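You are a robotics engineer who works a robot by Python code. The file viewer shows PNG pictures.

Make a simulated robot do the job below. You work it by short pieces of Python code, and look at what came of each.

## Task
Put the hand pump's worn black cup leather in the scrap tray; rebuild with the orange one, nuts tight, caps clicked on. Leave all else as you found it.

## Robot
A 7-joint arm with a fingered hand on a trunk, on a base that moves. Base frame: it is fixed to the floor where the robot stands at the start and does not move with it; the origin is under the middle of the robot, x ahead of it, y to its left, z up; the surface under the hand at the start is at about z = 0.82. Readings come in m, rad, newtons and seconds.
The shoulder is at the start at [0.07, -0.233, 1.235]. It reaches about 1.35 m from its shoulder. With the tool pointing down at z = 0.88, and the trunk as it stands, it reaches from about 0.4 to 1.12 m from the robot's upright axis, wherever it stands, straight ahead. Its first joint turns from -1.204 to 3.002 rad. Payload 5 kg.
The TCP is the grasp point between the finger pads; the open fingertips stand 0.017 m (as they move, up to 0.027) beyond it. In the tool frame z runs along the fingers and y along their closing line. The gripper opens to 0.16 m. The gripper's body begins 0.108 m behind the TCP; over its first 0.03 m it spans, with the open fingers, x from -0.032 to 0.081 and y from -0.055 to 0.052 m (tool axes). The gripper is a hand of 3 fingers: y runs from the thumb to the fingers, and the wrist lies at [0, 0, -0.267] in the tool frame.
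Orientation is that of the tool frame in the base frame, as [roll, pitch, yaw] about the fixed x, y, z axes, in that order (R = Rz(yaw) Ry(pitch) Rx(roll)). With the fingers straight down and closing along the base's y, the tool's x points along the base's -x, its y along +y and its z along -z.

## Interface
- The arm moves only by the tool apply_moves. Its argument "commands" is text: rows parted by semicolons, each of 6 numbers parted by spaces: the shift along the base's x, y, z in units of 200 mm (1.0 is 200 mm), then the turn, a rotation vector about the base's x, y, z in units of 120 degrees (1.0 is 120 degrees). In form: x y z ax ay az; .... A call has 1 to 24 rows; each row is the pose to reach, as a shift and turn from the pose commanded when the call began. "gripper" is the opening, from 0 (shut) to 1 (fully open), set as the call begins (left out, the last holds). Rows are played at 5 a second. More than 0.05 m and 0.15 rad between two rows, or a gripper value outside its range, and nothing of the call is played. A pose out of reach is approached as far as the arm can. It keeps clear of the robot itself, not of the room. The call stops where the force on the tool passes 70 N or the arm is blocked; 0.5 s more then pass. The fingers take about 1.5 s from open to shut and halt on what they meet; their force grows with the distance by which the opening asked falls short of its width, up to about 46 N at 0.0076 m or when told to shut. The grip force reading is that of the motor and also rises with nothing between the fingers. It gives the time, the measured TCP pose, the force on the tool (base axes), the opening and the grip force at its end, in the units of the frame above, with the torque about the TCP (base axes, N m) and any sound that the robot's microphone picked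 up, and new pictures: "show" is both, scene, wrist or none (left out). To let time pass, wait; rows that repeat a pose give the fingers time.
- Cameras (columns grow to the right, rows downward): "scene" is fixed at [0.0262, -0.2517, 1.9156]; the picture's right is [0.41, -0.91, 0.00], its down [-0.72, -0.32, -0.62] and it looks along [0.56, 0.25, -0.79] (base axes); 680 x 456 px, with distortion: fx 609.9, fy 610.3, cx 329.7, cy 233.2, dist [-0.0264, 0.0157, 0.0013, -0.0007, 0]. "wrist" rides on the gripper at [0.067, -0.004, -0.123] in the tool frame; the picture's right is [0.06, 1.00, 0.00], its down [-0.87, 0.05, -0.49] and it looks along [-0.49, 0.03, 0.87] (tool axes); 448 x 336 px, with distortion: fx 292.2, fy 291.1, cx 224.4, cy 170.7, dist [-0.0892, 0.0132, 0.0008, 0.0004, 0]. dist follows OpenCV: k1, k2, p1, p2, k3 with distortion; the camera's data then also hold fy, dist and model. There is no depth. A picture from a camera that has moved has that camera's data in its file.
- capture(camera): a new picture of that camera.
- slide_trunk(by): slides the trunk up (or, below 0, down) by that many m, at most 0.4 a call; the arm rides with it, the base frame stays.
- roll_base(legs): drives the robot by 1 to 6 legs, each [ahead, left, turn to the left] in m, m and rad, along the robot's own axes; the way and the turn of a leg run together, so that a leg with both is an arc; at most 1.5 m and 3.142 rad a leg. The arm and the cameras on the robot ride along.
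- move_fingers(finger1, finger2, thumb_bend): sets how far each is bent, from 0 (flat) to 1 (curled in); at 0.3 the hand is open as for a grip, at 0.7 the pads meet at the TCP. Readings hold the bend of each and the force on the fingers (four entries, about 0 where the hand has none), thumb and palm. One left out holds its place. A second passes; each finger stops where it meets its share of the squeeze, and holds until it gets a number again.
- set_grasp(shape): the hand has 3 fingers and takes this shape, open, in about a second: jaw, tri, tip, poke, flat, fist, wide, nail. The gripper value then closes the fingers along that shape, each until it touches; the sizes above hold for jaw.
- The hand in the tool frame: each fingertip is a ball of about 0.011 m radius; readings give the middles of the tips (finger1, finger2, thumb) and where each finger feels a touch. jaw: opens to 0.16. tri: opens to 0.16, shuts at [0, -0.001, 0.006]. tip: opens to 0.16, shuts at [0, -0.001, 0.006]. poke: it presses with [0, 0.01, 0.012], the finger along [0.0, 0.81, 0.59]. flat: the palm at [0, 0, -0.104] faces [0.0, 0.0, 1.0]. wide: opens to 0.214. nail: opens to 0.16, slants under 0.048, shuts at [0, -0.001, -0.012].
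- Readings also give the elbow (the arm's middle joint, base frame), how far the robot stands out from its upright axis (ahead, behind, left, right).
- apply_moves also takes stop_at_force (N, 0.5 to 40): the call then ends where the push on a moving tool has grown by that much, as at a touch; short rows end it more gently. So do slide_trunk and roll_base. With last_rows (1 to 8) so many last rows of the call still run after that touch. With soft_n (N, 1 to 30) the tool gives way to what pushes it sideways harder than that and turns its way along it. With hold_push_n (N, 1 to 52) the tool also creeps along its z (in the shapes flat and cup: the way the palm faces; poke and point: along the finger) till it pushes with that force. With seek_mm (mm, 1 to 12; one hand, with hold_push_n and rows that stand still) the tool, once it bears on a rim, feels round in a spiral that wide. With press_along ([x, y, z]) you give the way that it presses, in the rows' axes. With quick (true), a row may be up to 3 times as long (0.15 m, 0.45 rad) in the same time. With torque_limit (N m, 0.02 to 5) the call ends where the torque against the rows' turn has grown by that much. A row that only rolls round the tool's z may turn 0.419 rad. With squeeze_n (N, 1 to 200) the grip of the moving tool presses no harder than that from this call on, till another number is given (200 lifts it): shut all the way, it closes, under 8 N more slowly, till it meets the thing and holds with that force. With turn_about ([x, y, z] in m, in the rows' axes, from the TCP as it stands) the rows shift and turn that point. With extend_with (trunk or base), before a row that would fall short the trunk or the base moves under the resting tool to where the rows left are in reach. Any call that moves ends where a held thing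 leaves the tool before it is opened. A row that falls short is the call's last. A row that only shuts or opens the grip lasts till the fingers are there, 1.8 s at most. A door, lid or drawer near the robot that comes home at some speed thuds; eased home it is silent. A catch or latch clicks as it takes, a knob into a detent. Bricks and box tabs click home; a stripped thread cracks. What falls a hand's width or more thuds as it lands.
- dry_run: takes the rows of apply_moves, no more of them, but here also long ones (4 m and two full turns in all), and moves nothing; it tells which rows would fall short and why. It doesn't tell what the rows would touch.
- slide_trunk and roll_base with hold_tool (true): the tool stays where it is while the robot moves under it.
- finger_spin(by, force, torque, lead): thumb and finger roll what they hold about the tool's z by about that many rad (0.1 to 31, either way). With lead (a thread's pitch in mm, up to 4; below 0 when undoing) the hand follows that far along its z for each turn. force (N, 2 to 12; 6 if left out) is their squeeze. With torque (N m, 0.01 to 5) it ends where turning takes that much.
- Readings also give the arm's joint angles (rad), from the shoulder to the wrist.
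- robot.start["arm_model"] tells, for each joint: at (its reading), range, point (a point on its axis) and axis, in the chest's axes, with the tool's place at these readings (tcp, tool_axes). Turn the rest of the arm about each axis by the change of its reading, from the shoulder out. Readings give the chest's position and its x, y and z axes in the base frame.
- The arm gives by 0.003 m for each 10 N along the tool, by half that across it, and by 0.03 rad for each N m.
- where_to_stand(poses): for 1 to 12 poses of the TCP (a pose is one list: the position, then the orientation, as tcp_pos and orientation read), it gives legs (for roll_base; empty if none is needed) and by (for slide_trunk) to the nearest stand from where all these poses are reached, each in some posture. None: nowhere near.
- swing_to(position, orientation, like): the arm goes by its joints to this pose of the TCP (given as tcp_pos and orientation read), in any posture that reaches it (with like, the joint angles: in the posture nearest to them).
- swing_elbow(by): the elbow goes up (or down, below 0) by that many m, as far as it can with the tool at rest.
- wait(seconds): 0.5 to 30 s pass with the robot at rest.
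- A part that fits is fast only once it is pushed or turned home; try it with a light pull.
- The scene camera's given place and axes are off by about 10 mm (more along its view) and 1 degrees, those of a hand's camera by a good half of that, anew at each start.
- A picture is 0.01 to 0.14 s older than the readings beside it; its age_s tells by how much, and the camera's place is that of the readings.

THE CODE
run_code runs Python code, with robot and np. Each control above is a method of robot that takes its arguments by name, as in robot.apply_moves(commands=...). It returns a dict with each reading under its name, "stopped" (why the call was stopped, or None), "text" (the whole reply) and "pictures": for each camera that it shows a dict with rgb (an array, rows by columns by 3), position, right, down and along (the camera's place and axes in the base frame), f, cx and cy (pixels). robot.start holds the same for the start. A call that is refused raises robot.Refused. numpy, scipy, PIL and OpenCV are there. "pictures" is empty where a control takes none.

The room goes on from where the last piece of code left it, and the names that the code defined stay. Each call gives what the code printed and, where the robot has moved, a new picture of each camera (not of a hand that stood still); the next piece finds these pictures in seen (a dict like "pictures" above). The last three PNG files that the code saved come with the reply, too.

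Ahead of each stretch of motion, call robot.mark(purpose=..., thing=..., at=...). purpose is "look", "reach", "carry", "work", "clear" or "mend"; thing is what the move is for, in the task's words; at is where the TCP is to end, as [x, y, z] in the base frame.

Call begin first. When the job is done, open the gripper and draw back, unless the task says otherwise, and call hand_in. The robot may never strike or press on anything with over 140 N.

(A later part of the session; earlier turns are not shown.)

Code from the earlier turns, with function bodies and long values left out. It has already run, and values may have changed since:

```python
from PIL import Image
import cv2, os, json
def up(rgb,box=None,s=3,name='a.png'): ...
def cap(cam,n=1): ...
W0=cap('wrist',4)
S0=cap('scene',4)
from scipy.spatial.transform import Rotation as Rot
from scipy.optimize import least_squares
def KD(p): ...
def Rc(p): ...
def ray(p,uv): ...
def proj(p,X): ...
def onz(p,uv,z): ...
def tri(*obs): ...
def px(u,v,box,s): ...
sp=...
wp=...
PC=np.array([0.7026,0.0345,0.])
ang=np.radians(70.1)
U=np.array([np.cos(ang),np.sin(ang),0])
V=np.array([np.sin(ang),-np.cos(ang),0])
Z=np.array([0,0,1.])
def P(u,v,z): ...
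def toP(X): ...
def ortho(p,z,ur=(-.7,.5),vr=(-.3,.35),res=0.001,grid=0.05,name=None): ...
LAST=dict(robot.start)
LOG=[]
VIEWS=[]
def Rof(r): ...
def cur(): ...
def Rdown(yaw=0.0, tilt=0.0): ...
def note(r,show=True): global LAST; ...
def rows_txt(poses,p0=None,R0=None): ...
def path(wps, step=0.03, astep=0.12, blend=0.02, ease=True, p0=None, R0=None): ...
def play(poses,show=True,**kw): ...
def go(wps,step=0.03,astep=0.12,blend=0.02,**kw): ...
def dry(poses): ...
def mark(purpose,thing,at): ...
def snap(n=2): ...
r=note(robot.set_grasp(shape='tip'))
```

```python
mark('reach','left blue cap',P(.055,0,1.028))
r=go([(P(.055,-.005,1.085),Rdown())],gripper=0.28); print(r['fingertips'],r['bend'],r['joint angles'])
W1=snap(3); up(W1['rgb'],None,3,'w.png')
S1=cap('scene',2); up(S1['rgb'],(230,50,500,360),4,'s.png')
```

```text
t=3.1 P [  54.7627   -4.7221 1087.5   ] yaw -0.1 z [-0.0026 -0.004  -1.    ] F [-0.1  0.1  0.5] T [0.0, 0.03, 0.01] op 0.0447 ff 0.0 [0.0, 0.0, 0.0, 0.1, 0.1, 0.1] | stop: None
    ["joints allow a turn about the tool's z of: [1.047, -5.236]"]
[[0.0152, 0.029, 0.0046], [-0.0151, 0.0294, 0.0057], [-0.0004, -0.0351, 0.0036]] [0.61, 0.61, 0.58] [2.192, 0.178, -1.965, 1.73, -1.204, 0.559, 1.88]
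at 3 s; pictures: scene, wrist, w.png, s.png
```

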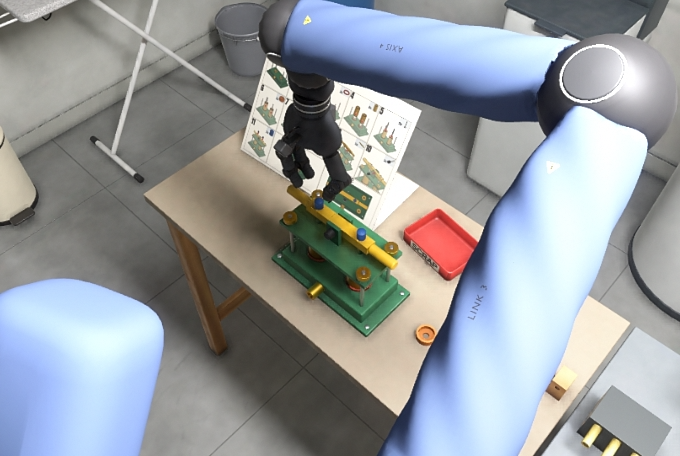

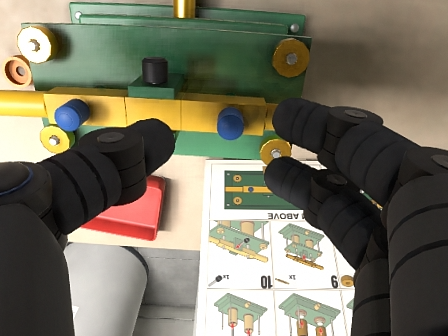

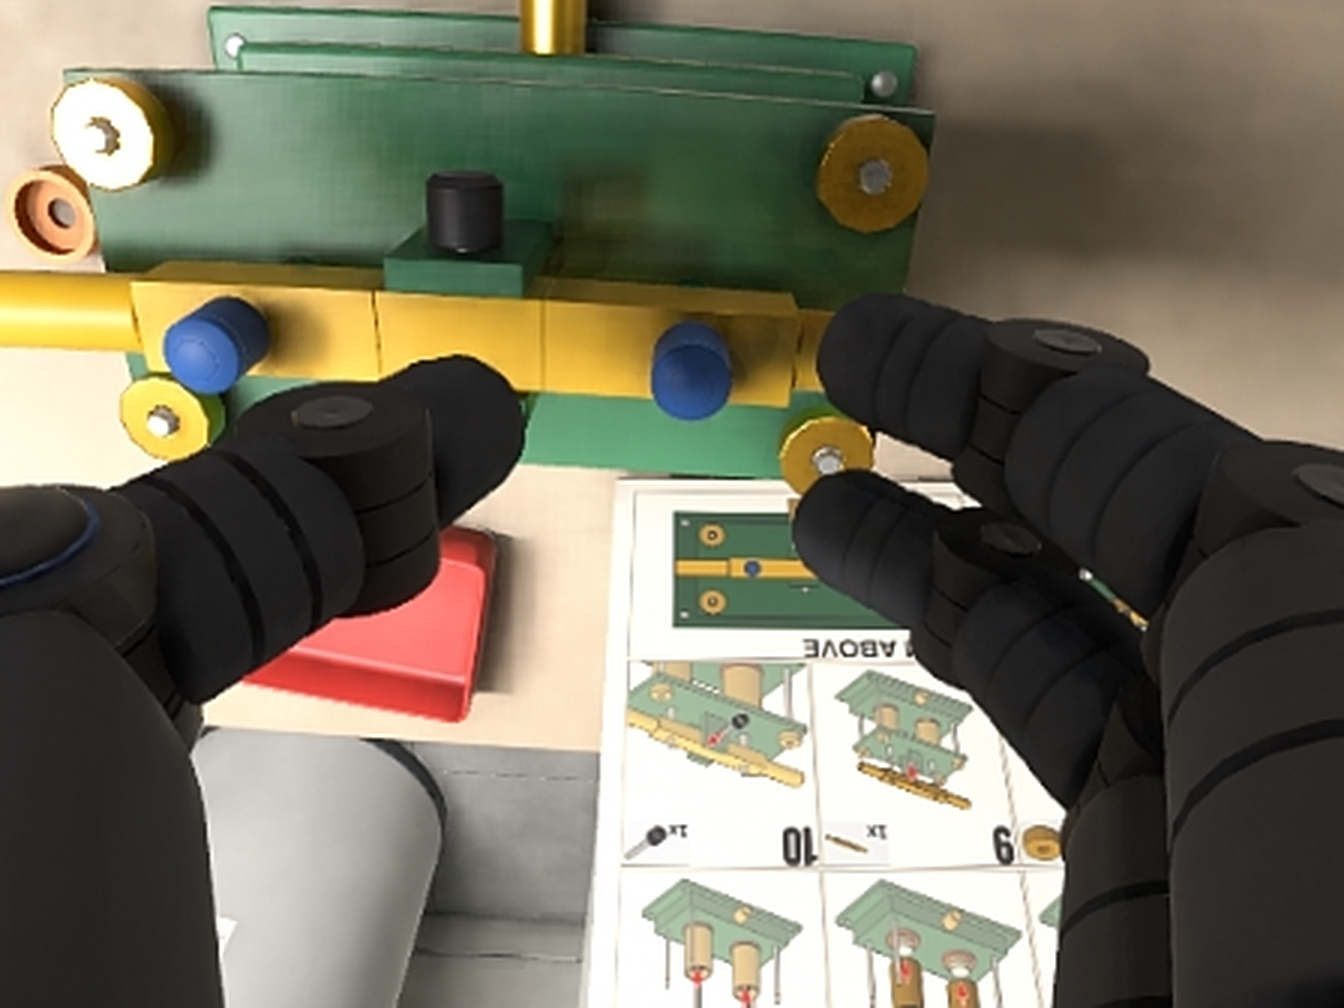

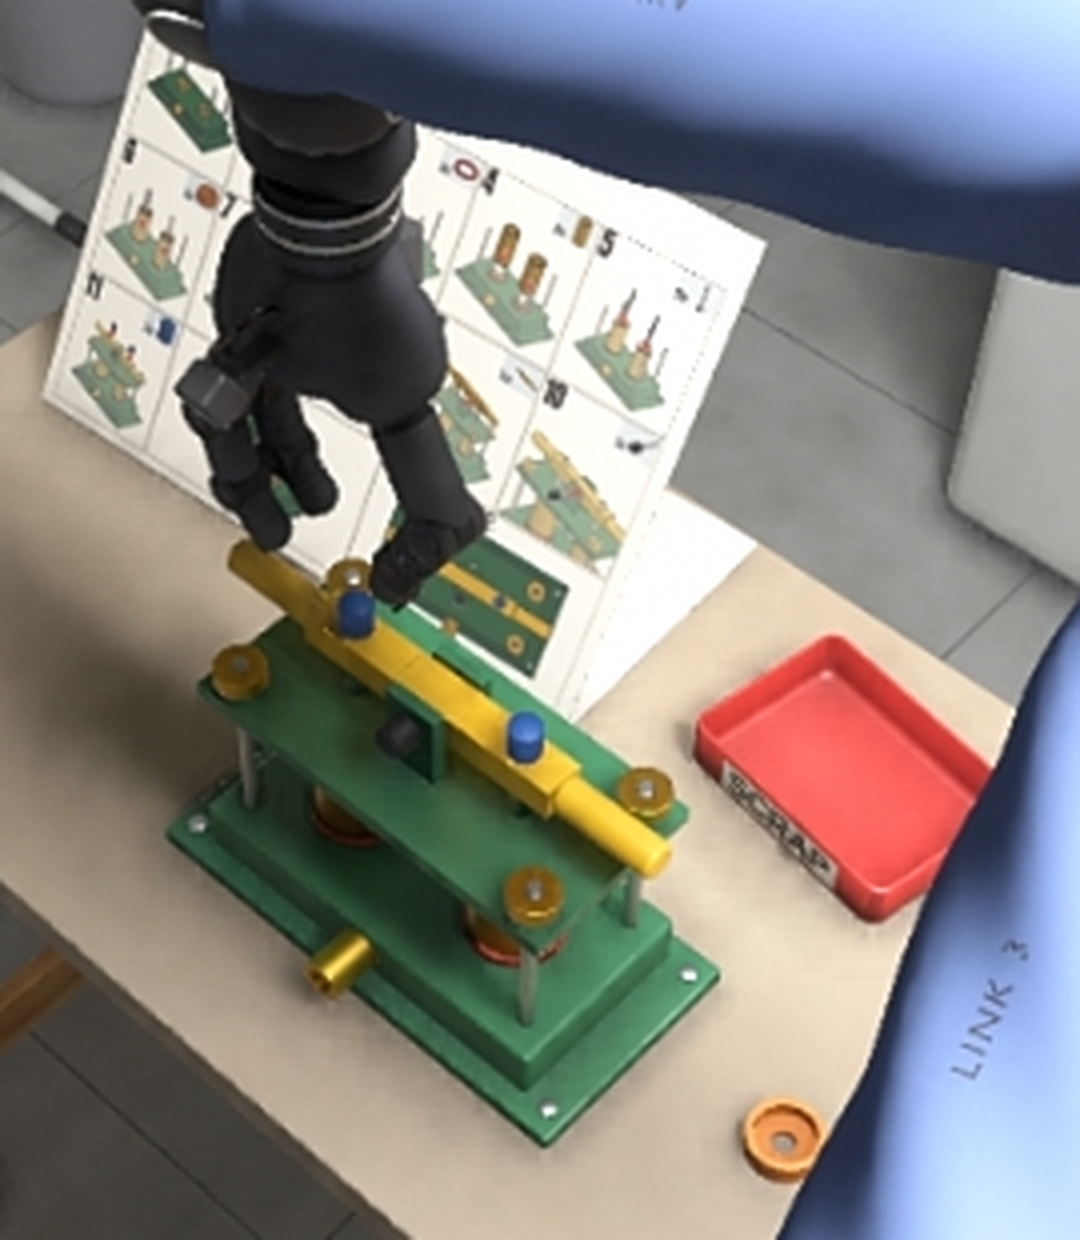

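```python
up(S1['rgb'],(525,345,605,425),12,'s.png')
ortho(S1,0.825,(-.6,-.3),(-.1,.35),0.0005,0.05,'s2.png')
up(W1['rgb'],(130,30,330,180),7,'w.png')
print(LAST['text'])
```

```text
t: 3.1
tcp_pos: [0.7168, 0.0876, 1.0875]
orientation: [-3.139, -0.004, 2.793]
force: [0.1, -0.1, 0.5]
ft_torque: [0.0, 0.03, 0.01]
opening: 0.0447
finger_force: 0.0
shape: tip
bend: [0.61, 0.61, 0.58]
finger forces: [0.0, 0.0, 0.0, 0.1, 0.1, 0.1]
fingertips: [[0.0152, 0.029, 0.0046], [-0.0151, 0.0294, 0.0057], [-0.0004, -0.0351, 0.0036]]
joint angles: [2.192, 0.178, -1.965, 1.73, -1.204, 0.559, 1.88]
elbow: [0.533, -0.2965, 1.5471]
joints allow a turn about the tool's z of: [1.047, -5.236]
trunk travel left (down, up): [-0.625, 0.315]
robot x, y, heading: [0.0018, 0.0016, -0.001]
stands out: [0.77, 0.28, 0.28, 0.381]
chest position: [0.0063, -0.0019, 1.234]
chest axes: [[1.0, 0.0, -0.0046], [0.0, 1.0, 0.0018], [0.0046, -0.0018, 1.0]]
at 3 s; pictures: s.png, s2.png, w.png
```

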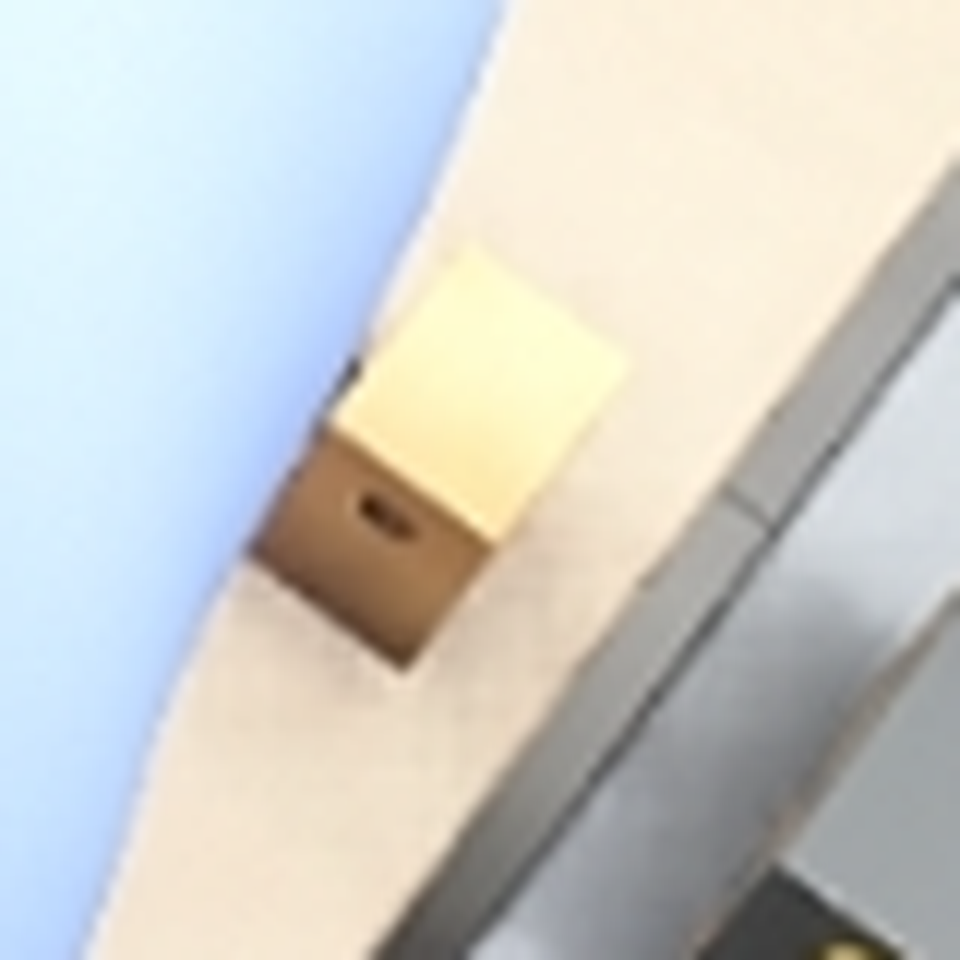

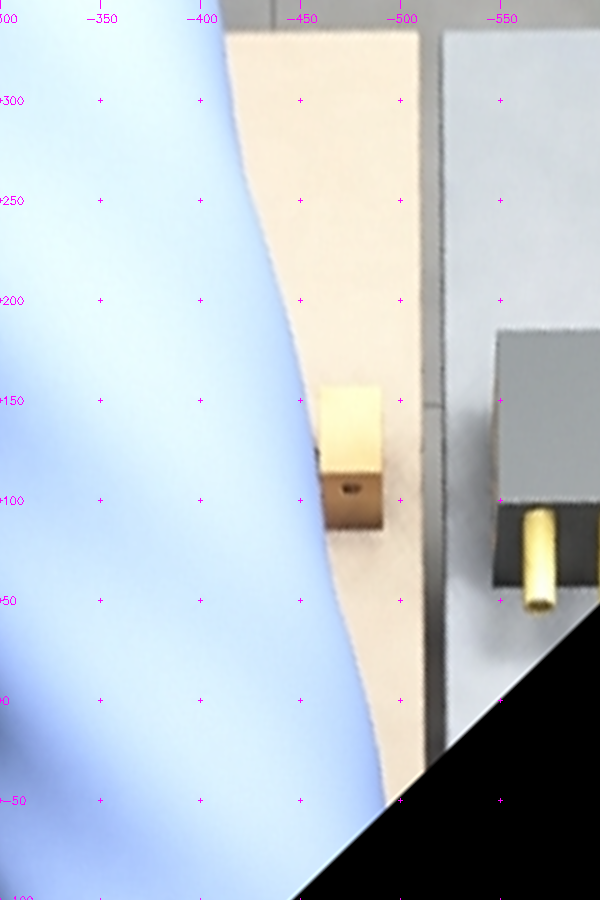

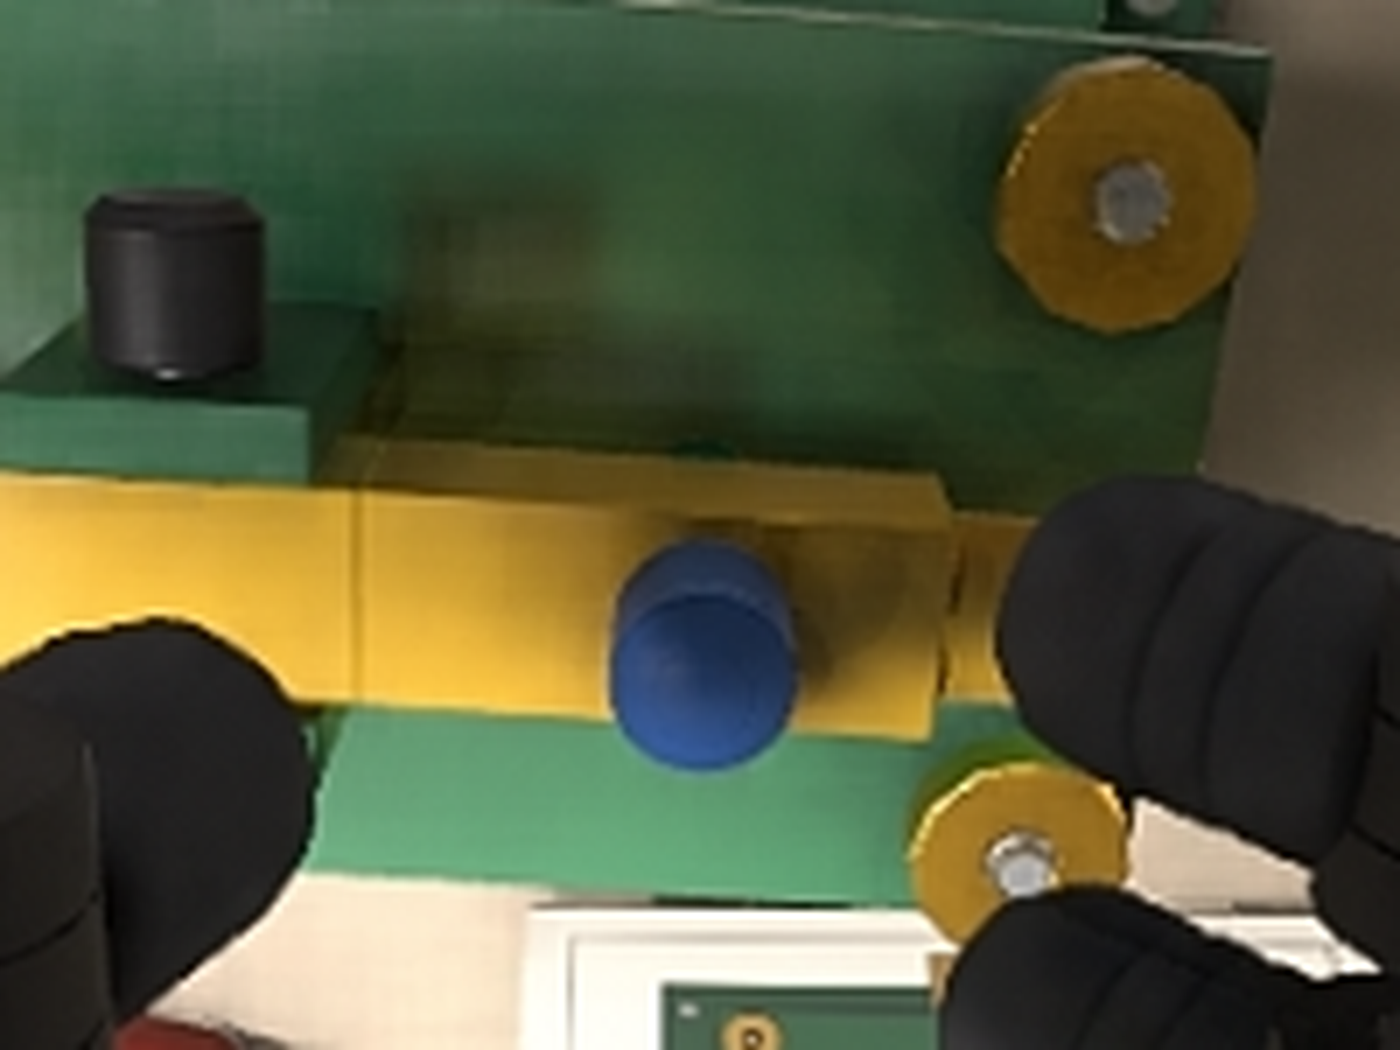

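```python
Rt0=W0['R'].as_matrix()
M_t0=np.mean([w['R'].inv().apply(np.array(w['position'])-w['tcp']) for w in (W0,W1)],0)
M_R0=Rot.from_matrix([w['R'].as_matrix().T@Rc(w) for w in (W0,W1)]).mean()
print(M_t0,M_R0.as_matrix().T,[w['R'].inv().apply(np.array(w['position'])-w['tcp']) for w in (W0,W1)])
CAL=dict(w=np.zeros(6),s=np.zeros(6))
def camx(p,cal=None):
    cal=cal or CAL; q=dict(p)
    if 'tcp' in p:
        c=cal['w']; R=p['R']*Rot.from_rotvec(c[3:])*M_R0; q['position']=p['tcp']+p['R'].apply(M_t0+c[:3]); R=R.as_matrix()
    else:
        c=cal['s']; R=Rot.from_rotvec(c[3:]).as_matrix()@Rc(p); q['position']=np.array(p['position'])+c[:3]
    q['right'],q['down'],q['along']=R.T; return q
OBS=[]
def add(p,box,s,d,sig=0.4):
    for k,uv in d.items(): OBS.append((p,k,np.array(px(*uv,box,s)),sig))
add(W0,(20,0),8,dict(C=(600,397),D=(486,963),sNR=(796,122),pNR=(553,212),lNR=(610,722),lFR=(573,892),cup=(205,305),capR=(736,938)))
add(W0,(150,60),8,dict(A=(995,507),B=(745,966),sNL=(1063,220),pNL=(1139,428),lNL=(796,722),lFL=(725,868),eR=(102,392),eL=(350,486),capL=(580,798)))
add(S0,(265,175),7,dict(A=(177,289),B=(372,135),C=(691,681),D=(887,506),sNL=(101,566),sNR=(716,1067),capL=(380,183),capR=(676,396),pNL=(100,320),pNR=(700,785),lNL=(290,205),lNR=(718,516),lFR=(771,470),eL=(433,333),eR=(516,393)),0.5)
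add(S0,(230,50),4,dict(cup=(785,1131)),0.7)
add(W1,(0,0),3,dict(C=(99,136),D=(161,423),sNR=(233,45),sNL=(884,84),capR=(200,357),cup=(50,212),pNR=(64,71),lNR=(132,281),eR=(384,259)),0.6)
add(W1,(130,30),7,dict(A=(1133,204),B=(1024,876),capL=(704,684),pNL=(1272,52),lNL=(950,529),lFL=(930,739),eL=(308,409)))
PTS={}
def BA(extra=None,verbose=True):
    names=sorted({o[1] for o in OBS if sum(x[1]==o[1] for x in OBS)>1})
    X0=[tri(*[(camx(o[0]),o[2]) for o in OBS if o[1]==n])[0] for n in names]
    vs=list({id(o[0]):o[0] for o in OBS}.values()); wv=[v for v in vs if 'tcp' in v]
    def f(x):
        cal=dict(w=x[:6],s=x[6:12]); X=dict(zip(names,x[12:12+3*len(names)].reshape(-1,3))); dv=x[12+3*len(names):].reshape(-1,6)
        res=[x[:3]/.004,x[3:6]/.007,x[6:9]/.01,x[9:12]/.015,(dv[:,:3]/.0002).ravel(),(dv[:,3:]/.0008).ravel()]
        for v in vs:
            oo=[o for o in OBS if o[0] is v and o[1] in X]
            if not oo: continue
            vv=v
            if 'tcp' in v:
                d=dv[[id(a) for a in wv].index(id(v))]; vv=dict(v); vv['tcp']=v['tcp']+d[:3]; vv['R']=Rot.from_rotvec(d[3:])*v['R']
            uv=np.atleast_2d(proj(camx(vv,cal),[X[o[1]] for o in oo]))
            res.append(((uv-np.array([o[2] for o in oo]))/np.array([o[3] for o in oo])[:,None]).ravel())
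        if extra: res.append(extra(X,cal))
        return np.concatenate(res)
    x0=np.r_[CAL['w'],CAL['s'],np.ravel(X0),np.zeros(6*len(wv))]
    s=least_squares(f,x0,loss='soft_l1',x_scale=0.001)
    CAL['w']=s.x[:6];CAL['s']=s.x[6:12]; PTS.update(zip(names,s.x[12:12+3*len(names)].reshape(-1,3)))
    sd=np.sqrt(np.diag(np.linalg.inv(s.jac.T@s.jac)))
    print('rms',np.sqrt(np.mean(s.fun**2)),'w',CAL['w'],'+-',sd[:6],'s',CAL['s'])
    if verbose:
        for i,n in enumerate(names): print(n,toP(PTS[n])*1000,'+-',(sd[12+3*i:15+3*i]*1000).round(1),[round(float(np.linalg.norm(proj(camx(o[0]),PTS[n])-o[2])),1) for o in OBS if o[1]==n])
def lev(X,cal):
    return np.array([X['A'][2]-X['B'][2],X['A'][2]-X['C'][2],X['A'][2]-X['D'][2],X['sNL'][2]-X['sNR'][2],X['pNL'][2]-X['pNR'][2]])/0.0002
BA(lev)
def drawtips(p,s=3,name='w.png',pts=()):
    c=camx(p); im=cv2.resize(p['rgb'],None,fx=s,fy=s,interpolation=cv2.INTER_CUBIC)
    for t in p['tips']:
        X=p['tcp']+p['R'].apply(t); d=X-c['position']; d/=np.linalg.norm(d); a=np.cross(d,[0,1,0]);a/=np.linalg.norm(a);b=np.cross(d,a)
        uv=proj(c,[X+0.011*(a*np.cos(q)+b*np.sin(q)) for q in np.linspace(0,6.28,40)])
        cv2.polylines(im,[((uv+.5)*s-.5).round().astype(np.int32)],True,(0,255,0),1)
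    for X in pts:
        cv2.drawMarker(im,tuple(int(round(a)) for a in (proj(c,X)+.5)*s-.5),(255,0,255),0,9,1)
    Image.fromarray(im).save(name)
drawtips(W1); drawtips(W0,name='w0.png')
```

```text
[ 0.0663 -0.0043 -0.1249] [[ 0.0632  0.998   0.0008]
 [-0.8687  0.0554 -0.4923]
 [-0.4914  0.0304  0.8704]] [array([ 0.0657, -0.0049, -0.1258]), array([ 0.0668, -0.0037, -0.124 ])]
rms 0.5425242257934924 w [-0.0017 -0.0028 -0.0001  0.0041 -0.0185 -0.0015] +- [0.0024 0.0024 0.0038 0.0058 0.0056 0.0063] s [ 0.0045  0.0004 -0.001   0.008   0.002  -0.0084]
A [ 97.9292 -36.5347 985.4685] +- [1.9 2.5 4.7] [0.5, 0.2, 0.4]
B [ 98.2713  43.9998 985.461 ] +- [2.  2.4 4.7] [0.8, 0.3, 0.6]
C [-97.7087 -36.337  985.4803] +- [1.7 1.9 4.7] [0.5, 0.2, 0.8]
D [-97.6264  43.3192 985.4741] +- [1.7 1.7 4.7] [0.2, 0.2, 0.3]
capL [  54.8446    3.5466 1031.2996] +- [2.  2.2 4.9] [0.4, 0.0, 0.2]
capR [ -54.6417    2.9988 1032.7007] +- [1.7 1.7 4.5] [0.1, 0.1, 0.1]
cup [-220.8876   16.5281  840.0055] +- [2.2 2.5 6.3] [0.1, 0.9, 0.7]
eL [  15.5182  -16.9683 1017.3904] +- [1.7 2.  4.7] [0.2, 0.2, 0.1]
eR [ -15.3553  -16.8887 1018.2378] +- [1.7 1.9 4.6] [0.1, 0.1, 0.0]
lFL [  79.8968   14.9985 1013.3791] +- [2.8 2.3 6.7] [0.2, 0.2]
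lFR [ -79.4873   14.586  1012.9513] +- [1.8 1.9 4.9] [0.1, 0.4]
lNL [  79.2517   -7.622  1012.2227] +- [2.  2.4 5.2] [0.4, 0.1, 0.3]
lNR [ -79.5825   -7.6392 1012.6178] +- [1.7 1.7 4.6] [0.2, 0.3, 0.1]
pNL [114.6014 -51.5998 969.8052] +- [2.  2.7 4.8] [0.8, 0.4, 0.3]
pNR [-113.854   -51.108   969.7813] +- [1.8 1.8 4.8] [0.1, 0.2, 0.2]
sNL [128.3452 -51.4319 837.8156] +- [2.3 3.2 6. ] [0.2, 0.2, 0.3]
sNR [-127.4345  -52.153   837.8149] +- [2.  2.1 6. ] [0.4, 0.2, 0.6]
at 3 s; pictures: w.png, w0.png
```

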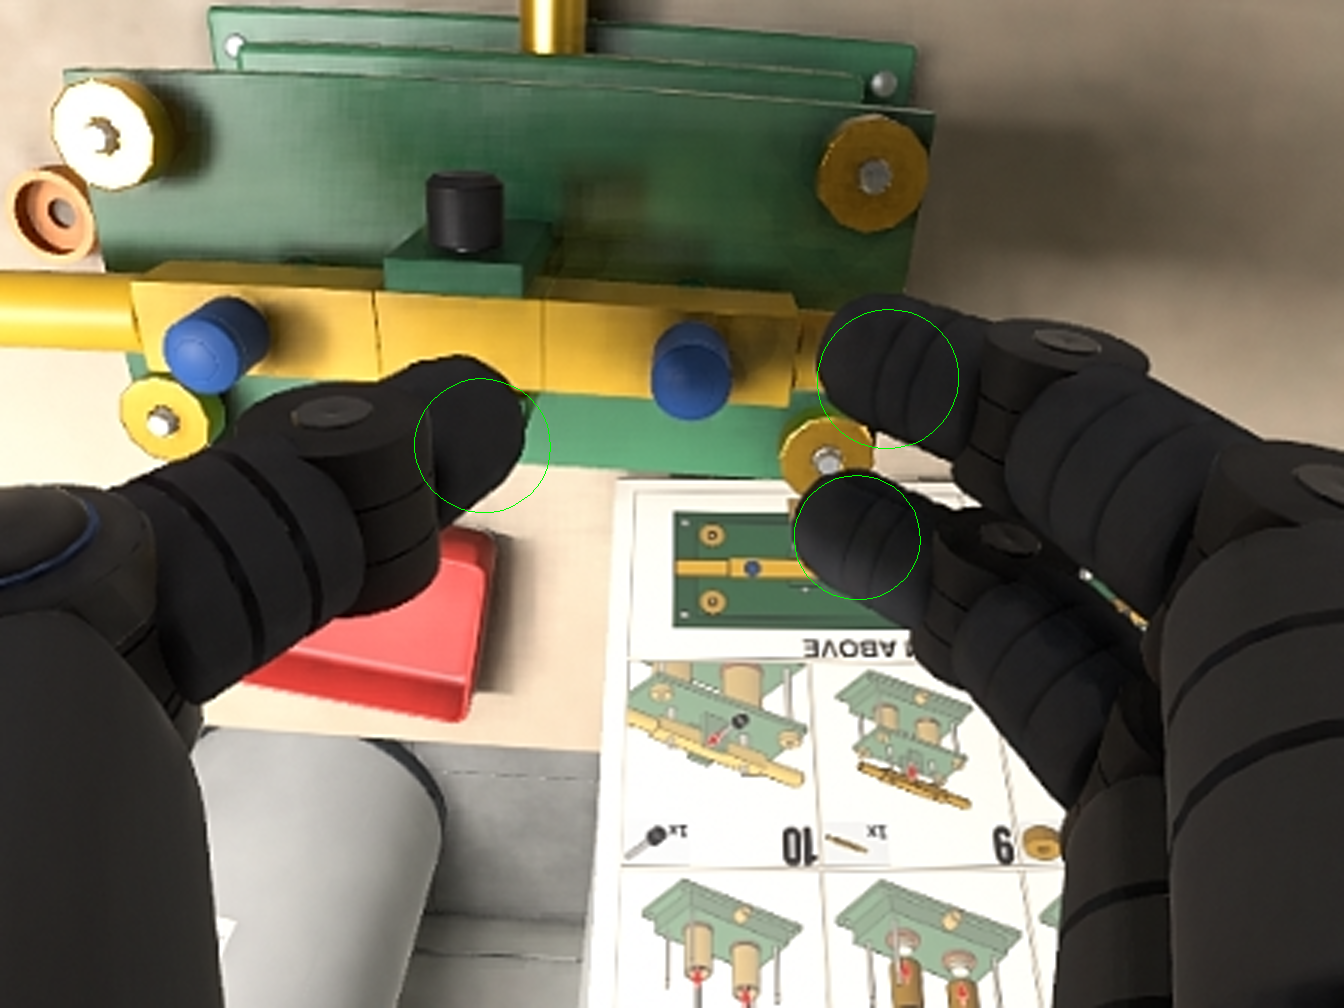

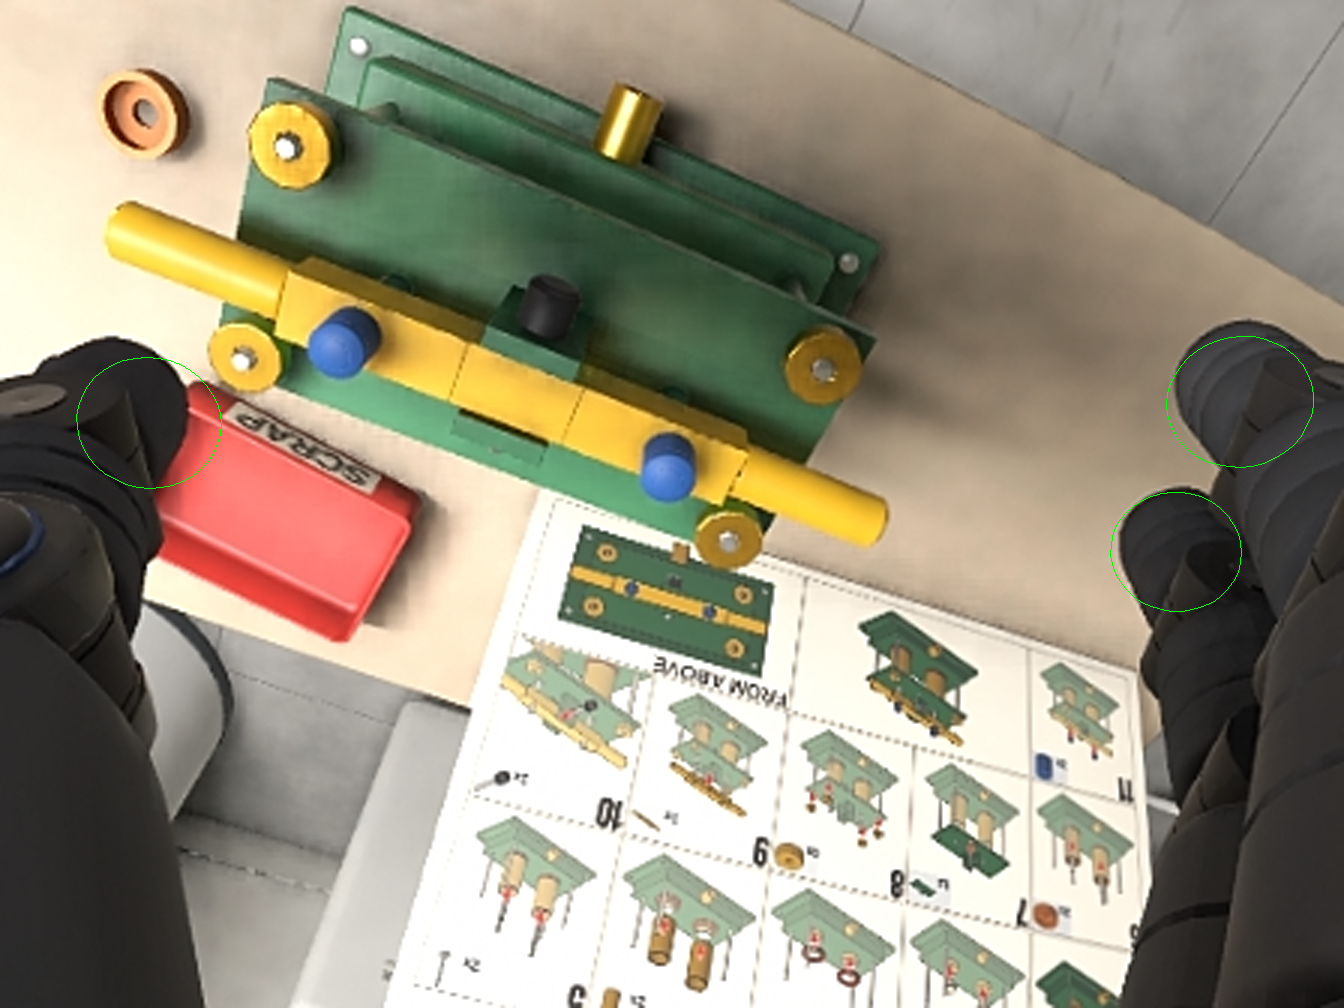

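```python
mt=np.array([0.067,-0.004,-0.123])
for w in (robot.start['pictures']['wrist'],W0,W1):
    Rr=Rot.from_matrix(Rc(w))*M_R0.inv()
    print(w['position'],toP(np.array(w['position'])-Rr.apply(mt))*1000,Rr.as_euler('xyz'))
for i in range(3):
    r=robot.capture(camera='wrist'); print(r['pictures']['wrist']['position'],r['pictures']['wrist']['along'],{k:v for k,v in r.items() if k!='pictures'})
print(seen['wrist']['position'] if 'wrist' in seen else None)
for l in LOG: print(l['tcp_pos'],l['orientation'])
AM=robot.start['arm_model']
def fk(r):
    q=np.array(r['joint angles'])-np.array(AM['at']); T=np.eye(4)
    for qi,pt,ax in zip(q,AM['point'],AM['axis']):
        R=Rot.from_rotvec(np.array(ax)/np.linalg.norm(ax)*qi).as_matrix(); A=np.eye(4);A[:3,:3]=R;A[:3,3]=np.array(pt)-R@np.array(pt); T=T@A
    p=T[:3,:3]@np.array(AM['tcp'])+T[:3,3]; C=np.array(r['chest axes']).T
    return np.array(r['chest position'])+C@p
print(toP(fk(robot.start))*1000,toP(fk(LOG[0]))*1000,toP(fk(LAST))*1000)
```

```text
[0.5899 0.0817 1.2819] [  32.3962  -60.5513 1158.7825] [-3.1411 -0.0017  3.1406]
[0.5899 0.0817 1.2819] [  32.3962  -60.5513 1158.7825] [-3.1411 -0.0017  3.1406]
[0.6533 0.1071 1.2118] [  55.2981   -4.5865 1088.513 ] [-3.1411 -0.0043  2.7924]
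[0.6533 0.1071 1.2118] [ 0.4685 -0.1387 -0.8725] {'stopped': None, 'text': 'taken', 'taken': ''}
[0.6533 0.1071 1.2118] [ 0.4685 -0.1387 -0.8725] {'stopped': None, 'text': 'taken', 'taken': ''}
[0.6533 0.1071 1.2118] [ 0.4685 -0.1387 -0.8725] {'stopped': None, 'text': 'taken', 'taken': ''}
[0.6533 0.1071 1.2118]
[0.6549, 0.087, 1.1559] [3.14, -0.002, 3.14]
[0.7168, 0.0876, 1.0875] [-3.139, -0.004, 2.793]
[  32.9615  -67.1331 1160.2554] [  33.1268  -68.258  1160.6072] [  56.177   -11.1532 1091.9197]
at 3 s; pictures: none, as the robot has not moved
```

```python
CMD=[P(.055,-.0047,1.0877),Rot.from_euler('xyz',[-3.140,-0.004,2.793])]
def meas(): return np.array(LAST['tcp_pos'],float),Rof(LAST)
def cur(): return CMD[0].copy(),CMD[1]
UVZ=np.array([U,V,Z])
def yawof(R):
    x=R.apply([1,0,0]); return np.degrees(np.arctan2(np.cross(-V,x)[2],-V@x))
STD=('t','tcp_pos','orientation','force','ft_torque','opening','finger_force','shape','bend','finger forces','fingertips','joint angles','elbow','trunk travel left (down, up)','robot x, y, heading','stands out','chest position','chest axes')
def note(r,show=True):
    global LAST
    LAST=r; LOG.append({k:v for k,v in r.items() if k!='pictures'})
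    if show:
        p,R=meas()
        print('t=%.1f'%r['t'],'P',(toP(p)*1000).round(1),'cmd',(toP(CMD[0])*1000).round(1),'yaw %.1f'%yawof(R),'dR',(UVZ@(R*CMD[1].inv()).as_rotvec()).round(3),'F',np.round(UVZ@np.array(r['force']),1),'T',np.round(UVZ@np.array(r['ft_torque']),2),'op',r['opening'],'ff',r['finger_force'],r['finger forces'],'| stop:',r['stopped'])
        extra=[l for l in r['text'].split('\n') if not l.split(':')[0] in STD]
        if extra: print('   ',extra)
    return r
def sync(r=None):
    r=r or LAST; CMD[0]=np.array(r['tcp_pos'],float); CMD[1]=Rof(r)
def play(poses,show=True,**kw):
    r=None
    for i in range(0,len(poses),24):
        ch=poses[i:i+24]
        r=robot.apply_moves(commands=rows_txt(ch),**kw)
        CMD[0],CMD[1]=np.array(ch[-1][0],float),ch[-1][1]
        if r['stopped'] or kw.get('hold_push_n') or kw.get('soft_n'): sync(r)
        note(r,show); kw.pop('gripper',None)
        if r['stopped']: break
    return r
def hold(n=1,**kw): return play([cur()]*n,**kw)
def snap(n=2):
    p=cap('wrist',n); p['tcp']=np.array(LAST['tcp_pos']); p['R']=Rof(LAST); p['tips']=np.array(LAST['fingertips']); p['cmd']=cur(); VIEWS.append(p)
    Rr=Rot.from_matrix(Rc(p))*M_R0.inv(); p['tcpc']=np.array(p['position'])-Rr.apply(mt); p['Rc']=Rr
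    print('   cam-tcp',(toP(p['tcpc'])*1000).round(1)); return p
for p in (W0,W1):
    Rr=Rot.from_matrix(Rc(p))*M_R0.inv(); p['tcpc']=np.array(p['position'])-Rr.apply(mt); p['Rc']=Rr
mark('reach','left blue cap',P(.055,0.004,1.029))
r=go([(P(.0555,.004,1.040),Rdown())],gripper=0.21,step=0.015); print(r['fingertips'])
W2=snap(3); drawtips(W2,pts=[PTS[k] for k in PTS])
S2=cap('scene',2); up(S2['rgb'],(265,150,400,270),8,'s.png')
```

```text
t=4.5 P [  55.8    1.7 1039.6] cmd [  55.5    4.  1040. ] yaw -0.1 dR [-0.008 -0.001 -0.001] F [ 0.1  0.5 -0.4] T [-0.02 -0.02  0.02] op 0.0326 ff 0.0 [0.0, 0.1, 0.0, 0.0, 0.1, 0.1] | stop: None
    ["joints allow a turn about the tool's z of: [1.047, -5.061]"]
[[0.0148, 0.0275, 0.0052], [-0.0149, 0.027, 0.0057], [0.0005, -0.0297, 0.0049]]
   cam-tcp [  57.1    4.  1041.5]
at 5 s; pictures: scene, wrist, w.png, s.png
```

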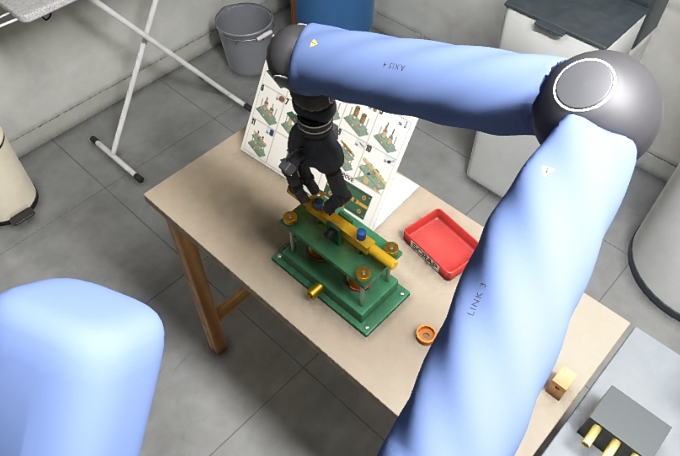

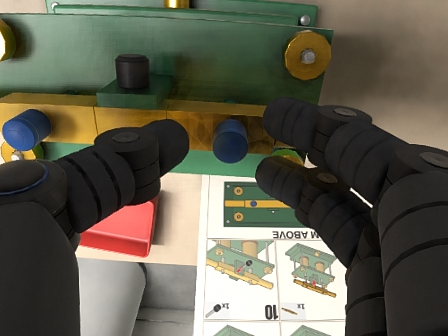

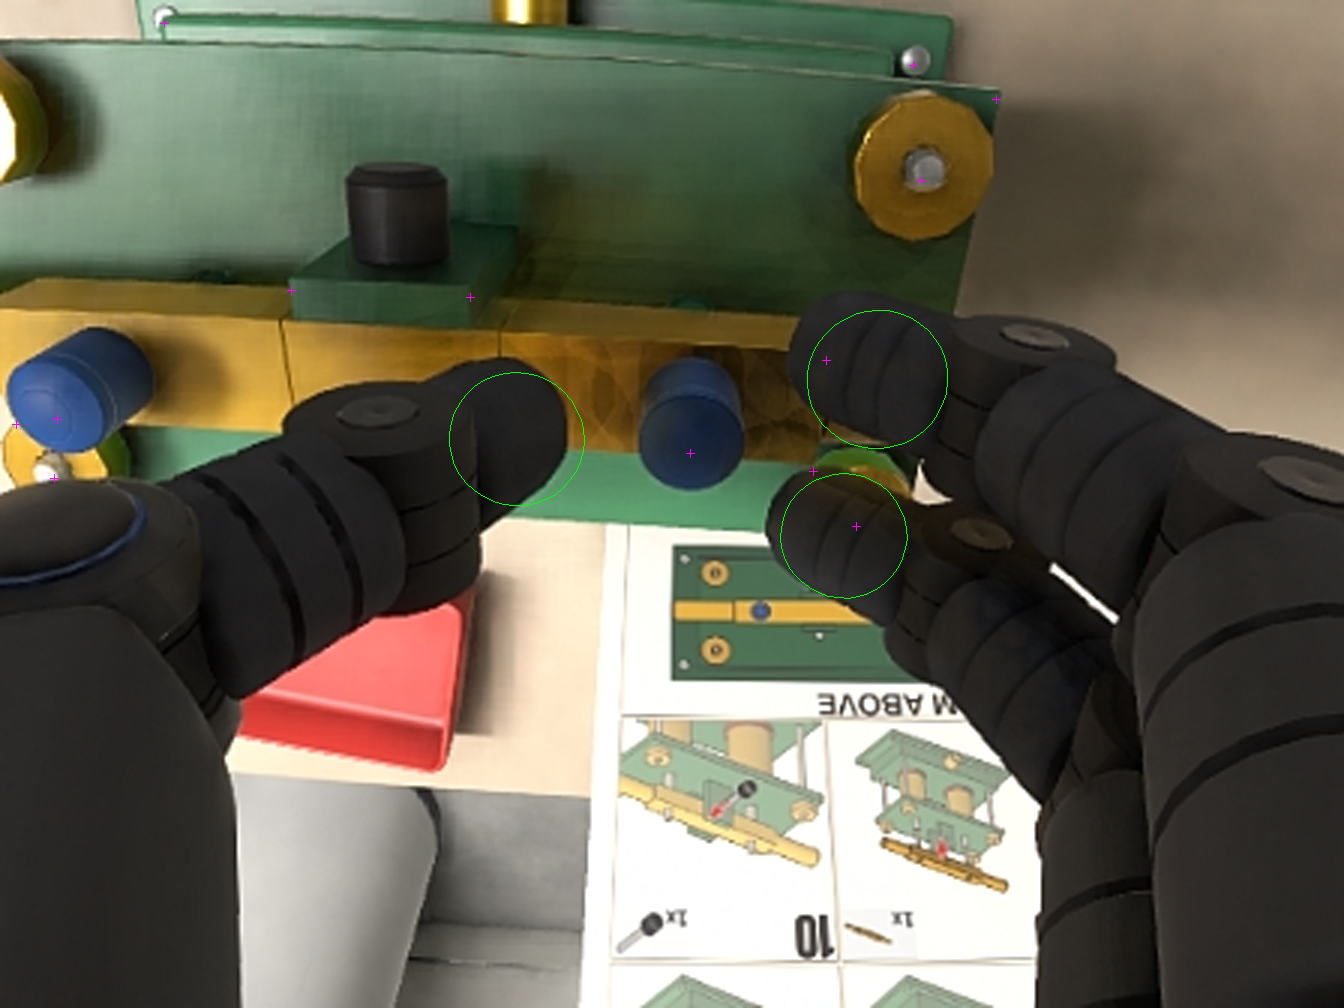

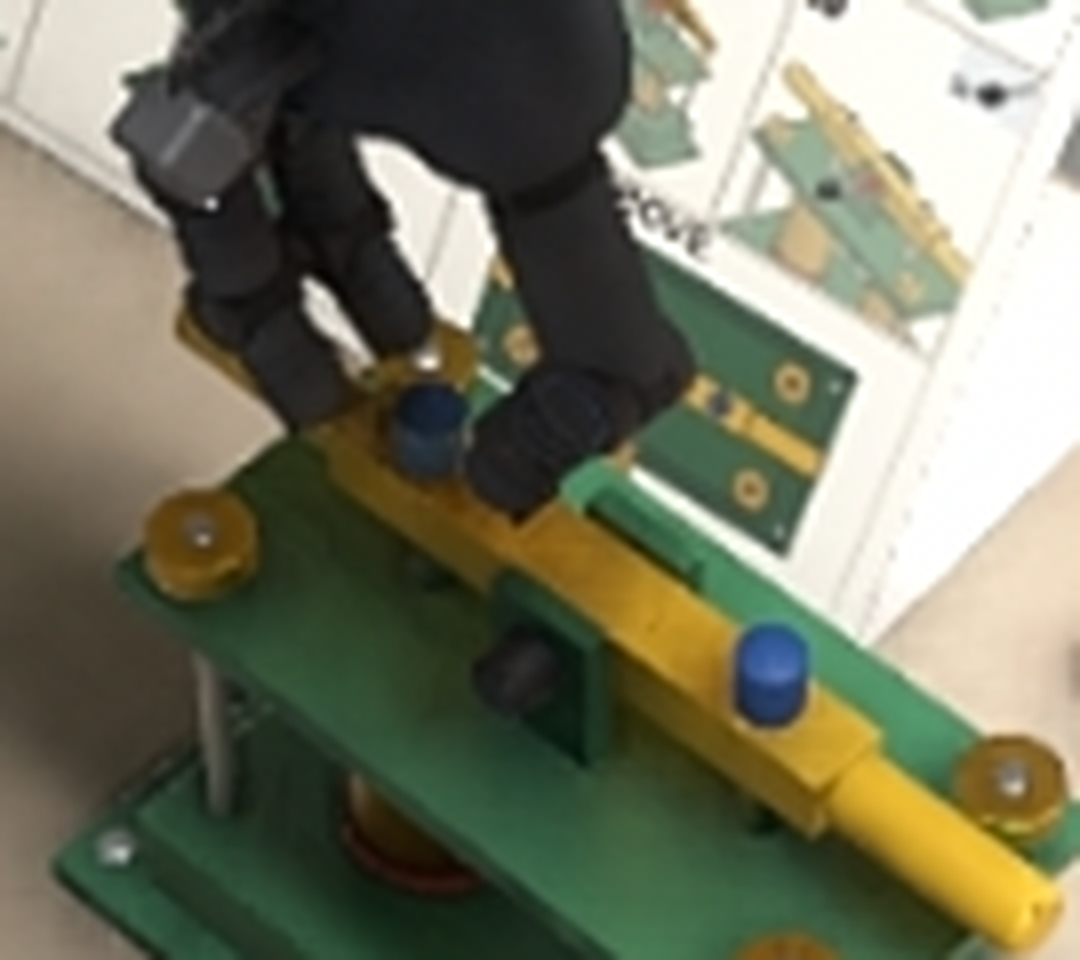

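```python
add(W2,(0,0),3,dict(A=(926,170),sNR=(163,17),sNL=(916,59),capR=(54,403),capL=(691,440),pNL=(1000,90),eR=(290,278),eL=(472,286),D=(45,472)),0.6)
W0['cmd']=(P(.055,-.0047,1.0877)-(P(.055,-.005,1.085)-np.array([0.6549, 0.087, 1.1559])),W0['R']); W1['cmd']=(P(.055,-.0047,1.0877),W1['R'])
for w in VIEWS: w['tcpr']=w['tcp'].copy(); w['Rr']=w['R']
def usepose(mode):
    for w in VIEWS:
        w.setdefault('tcpr',w['tcp'].copy()); w.setdefault('Rr',w['R'])
        if mode=='read': w['tcp'],w['R']=w['tcpr'],w['Rr']
        if mode=='cam': w['tcp'],w['R']=w['tcpc'],w['Rc']
        if mode=='cmd': w['tcp'],w['R']=w['cmd']
        if mode=='avg': w['tcp'],w['R']=(w['tcpr']+w['tcpc'])/2,Rot.concatenate([w['Rr'],w['Rc']]).mean()
M_t0=mt.copy()
for m in ('read','cmd','avg','cam'):
    usepose(m); print(m); BA(lev,verbose=(m=='cam')); print(toP(PTS['capL']))
for w in VIEWS: print(UVZ@(w['Rr']*w['cmd'][1].inv()).as_rotvec(),UVZ@(w['Rc']*w['cmd'][1].inv()).as_rotvec())
drawtips(W2,pts=[PTS[k] for k in PTS])
```

```text
read
rms 0.7590588676885827 w [-0.0044 -0.0034  0.0009  0.0009 -0.009  -0.0032] +- [0.0026 0.0028 0.0039 0.005  0.0054 0.0069] s [ 0.0123 -0.0003 -0.0013  0.0103  0.0099 -0.0081]
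[0.055  0.0023 1.0286]
cmd
rms 0.5893451908604889 w [-0.0036 -0.001   0.0006  0.0088 -0.0155 -0.0017] +- [0.0023 0.0022 0.0039 0.0053 0.0043 0.0064] s [ 0.0015 -0.002   0.0033  0.008   0.0027 -0.0075]
[0.0562 0.0043 1.0289]
avg
rms 0.6474336715829435 w [-0.0062 -0.0019  0.001   0.0013 -0.0127 -0.0037] +- [0.0026 0.0023 0.004  0.0048 0.005  0.0071] s [ 0.0106 -0.0005  0.001   0.0093  0.0067 -0.0075]
[0.0571 0.0056 1.0293]
cam
rms 0.695761380347472 w [-0.0059  0.0013  0.0005 -0.0008 -0.0208 -0.0054] +- [0.0025 0.0022 0.0039 0.0047 0.0045 0.0078] s [ 0.006  -0.0004  0.003   0.0093  0.0013 -0.0056]
A [105.0049 -32.4475 983.4446] +- [2.2 2.2 4.4] [0.5, 0.2, 0.2, 0.9]
B [105.4876  48.5478 983.4423] +- [2.2 2.3 4.4] [0.5, 0.3, 0.5]
C [-91.6689 -31.7739 983.4301] +- [1.7 1.8 4.4] [0.8, 0.2, 1.3]
D [-91.645   48.4474 983.467 ] +- [1.7 1.7 4.4] [0.3, 0.3, 0.9, 1.8]
capL [  61.2335    7.3282 1030.6821] +- [2.1 2.  4.5] [0.5, 0.1, 0.4, 0.4]
capR [ -48.6313    7.4195 1030.8065] +- [1.7 1.7 4.2] [0.4, 0.2, 0.5, 0.7]
cup [-215.95     22.8238  834.376 ] +- [2.1 2.5 5.8] [0.3, 0.8, 1.2]
eL [  21.9575  -12.555  1015.5184] +- [1.9 1.9 4.4] [0.1, 0.2, 0.4, 0.8]
eR [  -9.1379  -12.5371 1016.6946] +- [1.8 1.8 4.2] [0.0, 0.1, 0.3, 0.2]
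lFL [  86.0055   17.8763 1014.9715] +- [3.1 2.2 6.7] [0.3, 0.3]
lFR [ -73.5758   19.4916 1010.9712] +- [1.8 1.8 4.6] [0.3, 0.4]
lNL [  85.7027   -3.7473 1011.5191] +- [2.3 2.2 4.9] [0.6, 0.2, 0.4]
lNR [ -73.768    -2.8279 1010.1466] +- [1.7 1.7 4.4] [0.3, 0.4, 0.6]
pNL [122.2353 -47.5495 966.8116] +- [2.3 2.4 4.5] [0.8, 0.5, 1.0, 0.7]
pNR [-108.2976  -46.3668  966.7833] +- [1.7 1.8 4.5] [0.4, 0.1, 1.0]
sNL [136.7316 -47.4556 833.7004] +- [2.5 2.7 5.2] [0.3, 0.2, 0.5, 0.7]
sNR [-121.5292  -47.1554  833.6965] +- [1.8 2.  5.2] [0.1, 0.2, 0.1, 0.1]
[0.0612 0.0073 1.0307]
[0. 0. 0.] [-0.001  -0.0019  0.0006]
[0. 0. 0.] [ 0.0003  0.0021 -0.0006]
[-0.008  -0.0006 -0.0013] [-0.0049 -0.0009 -0.0004]
at 5 s; pictures: w.png
```

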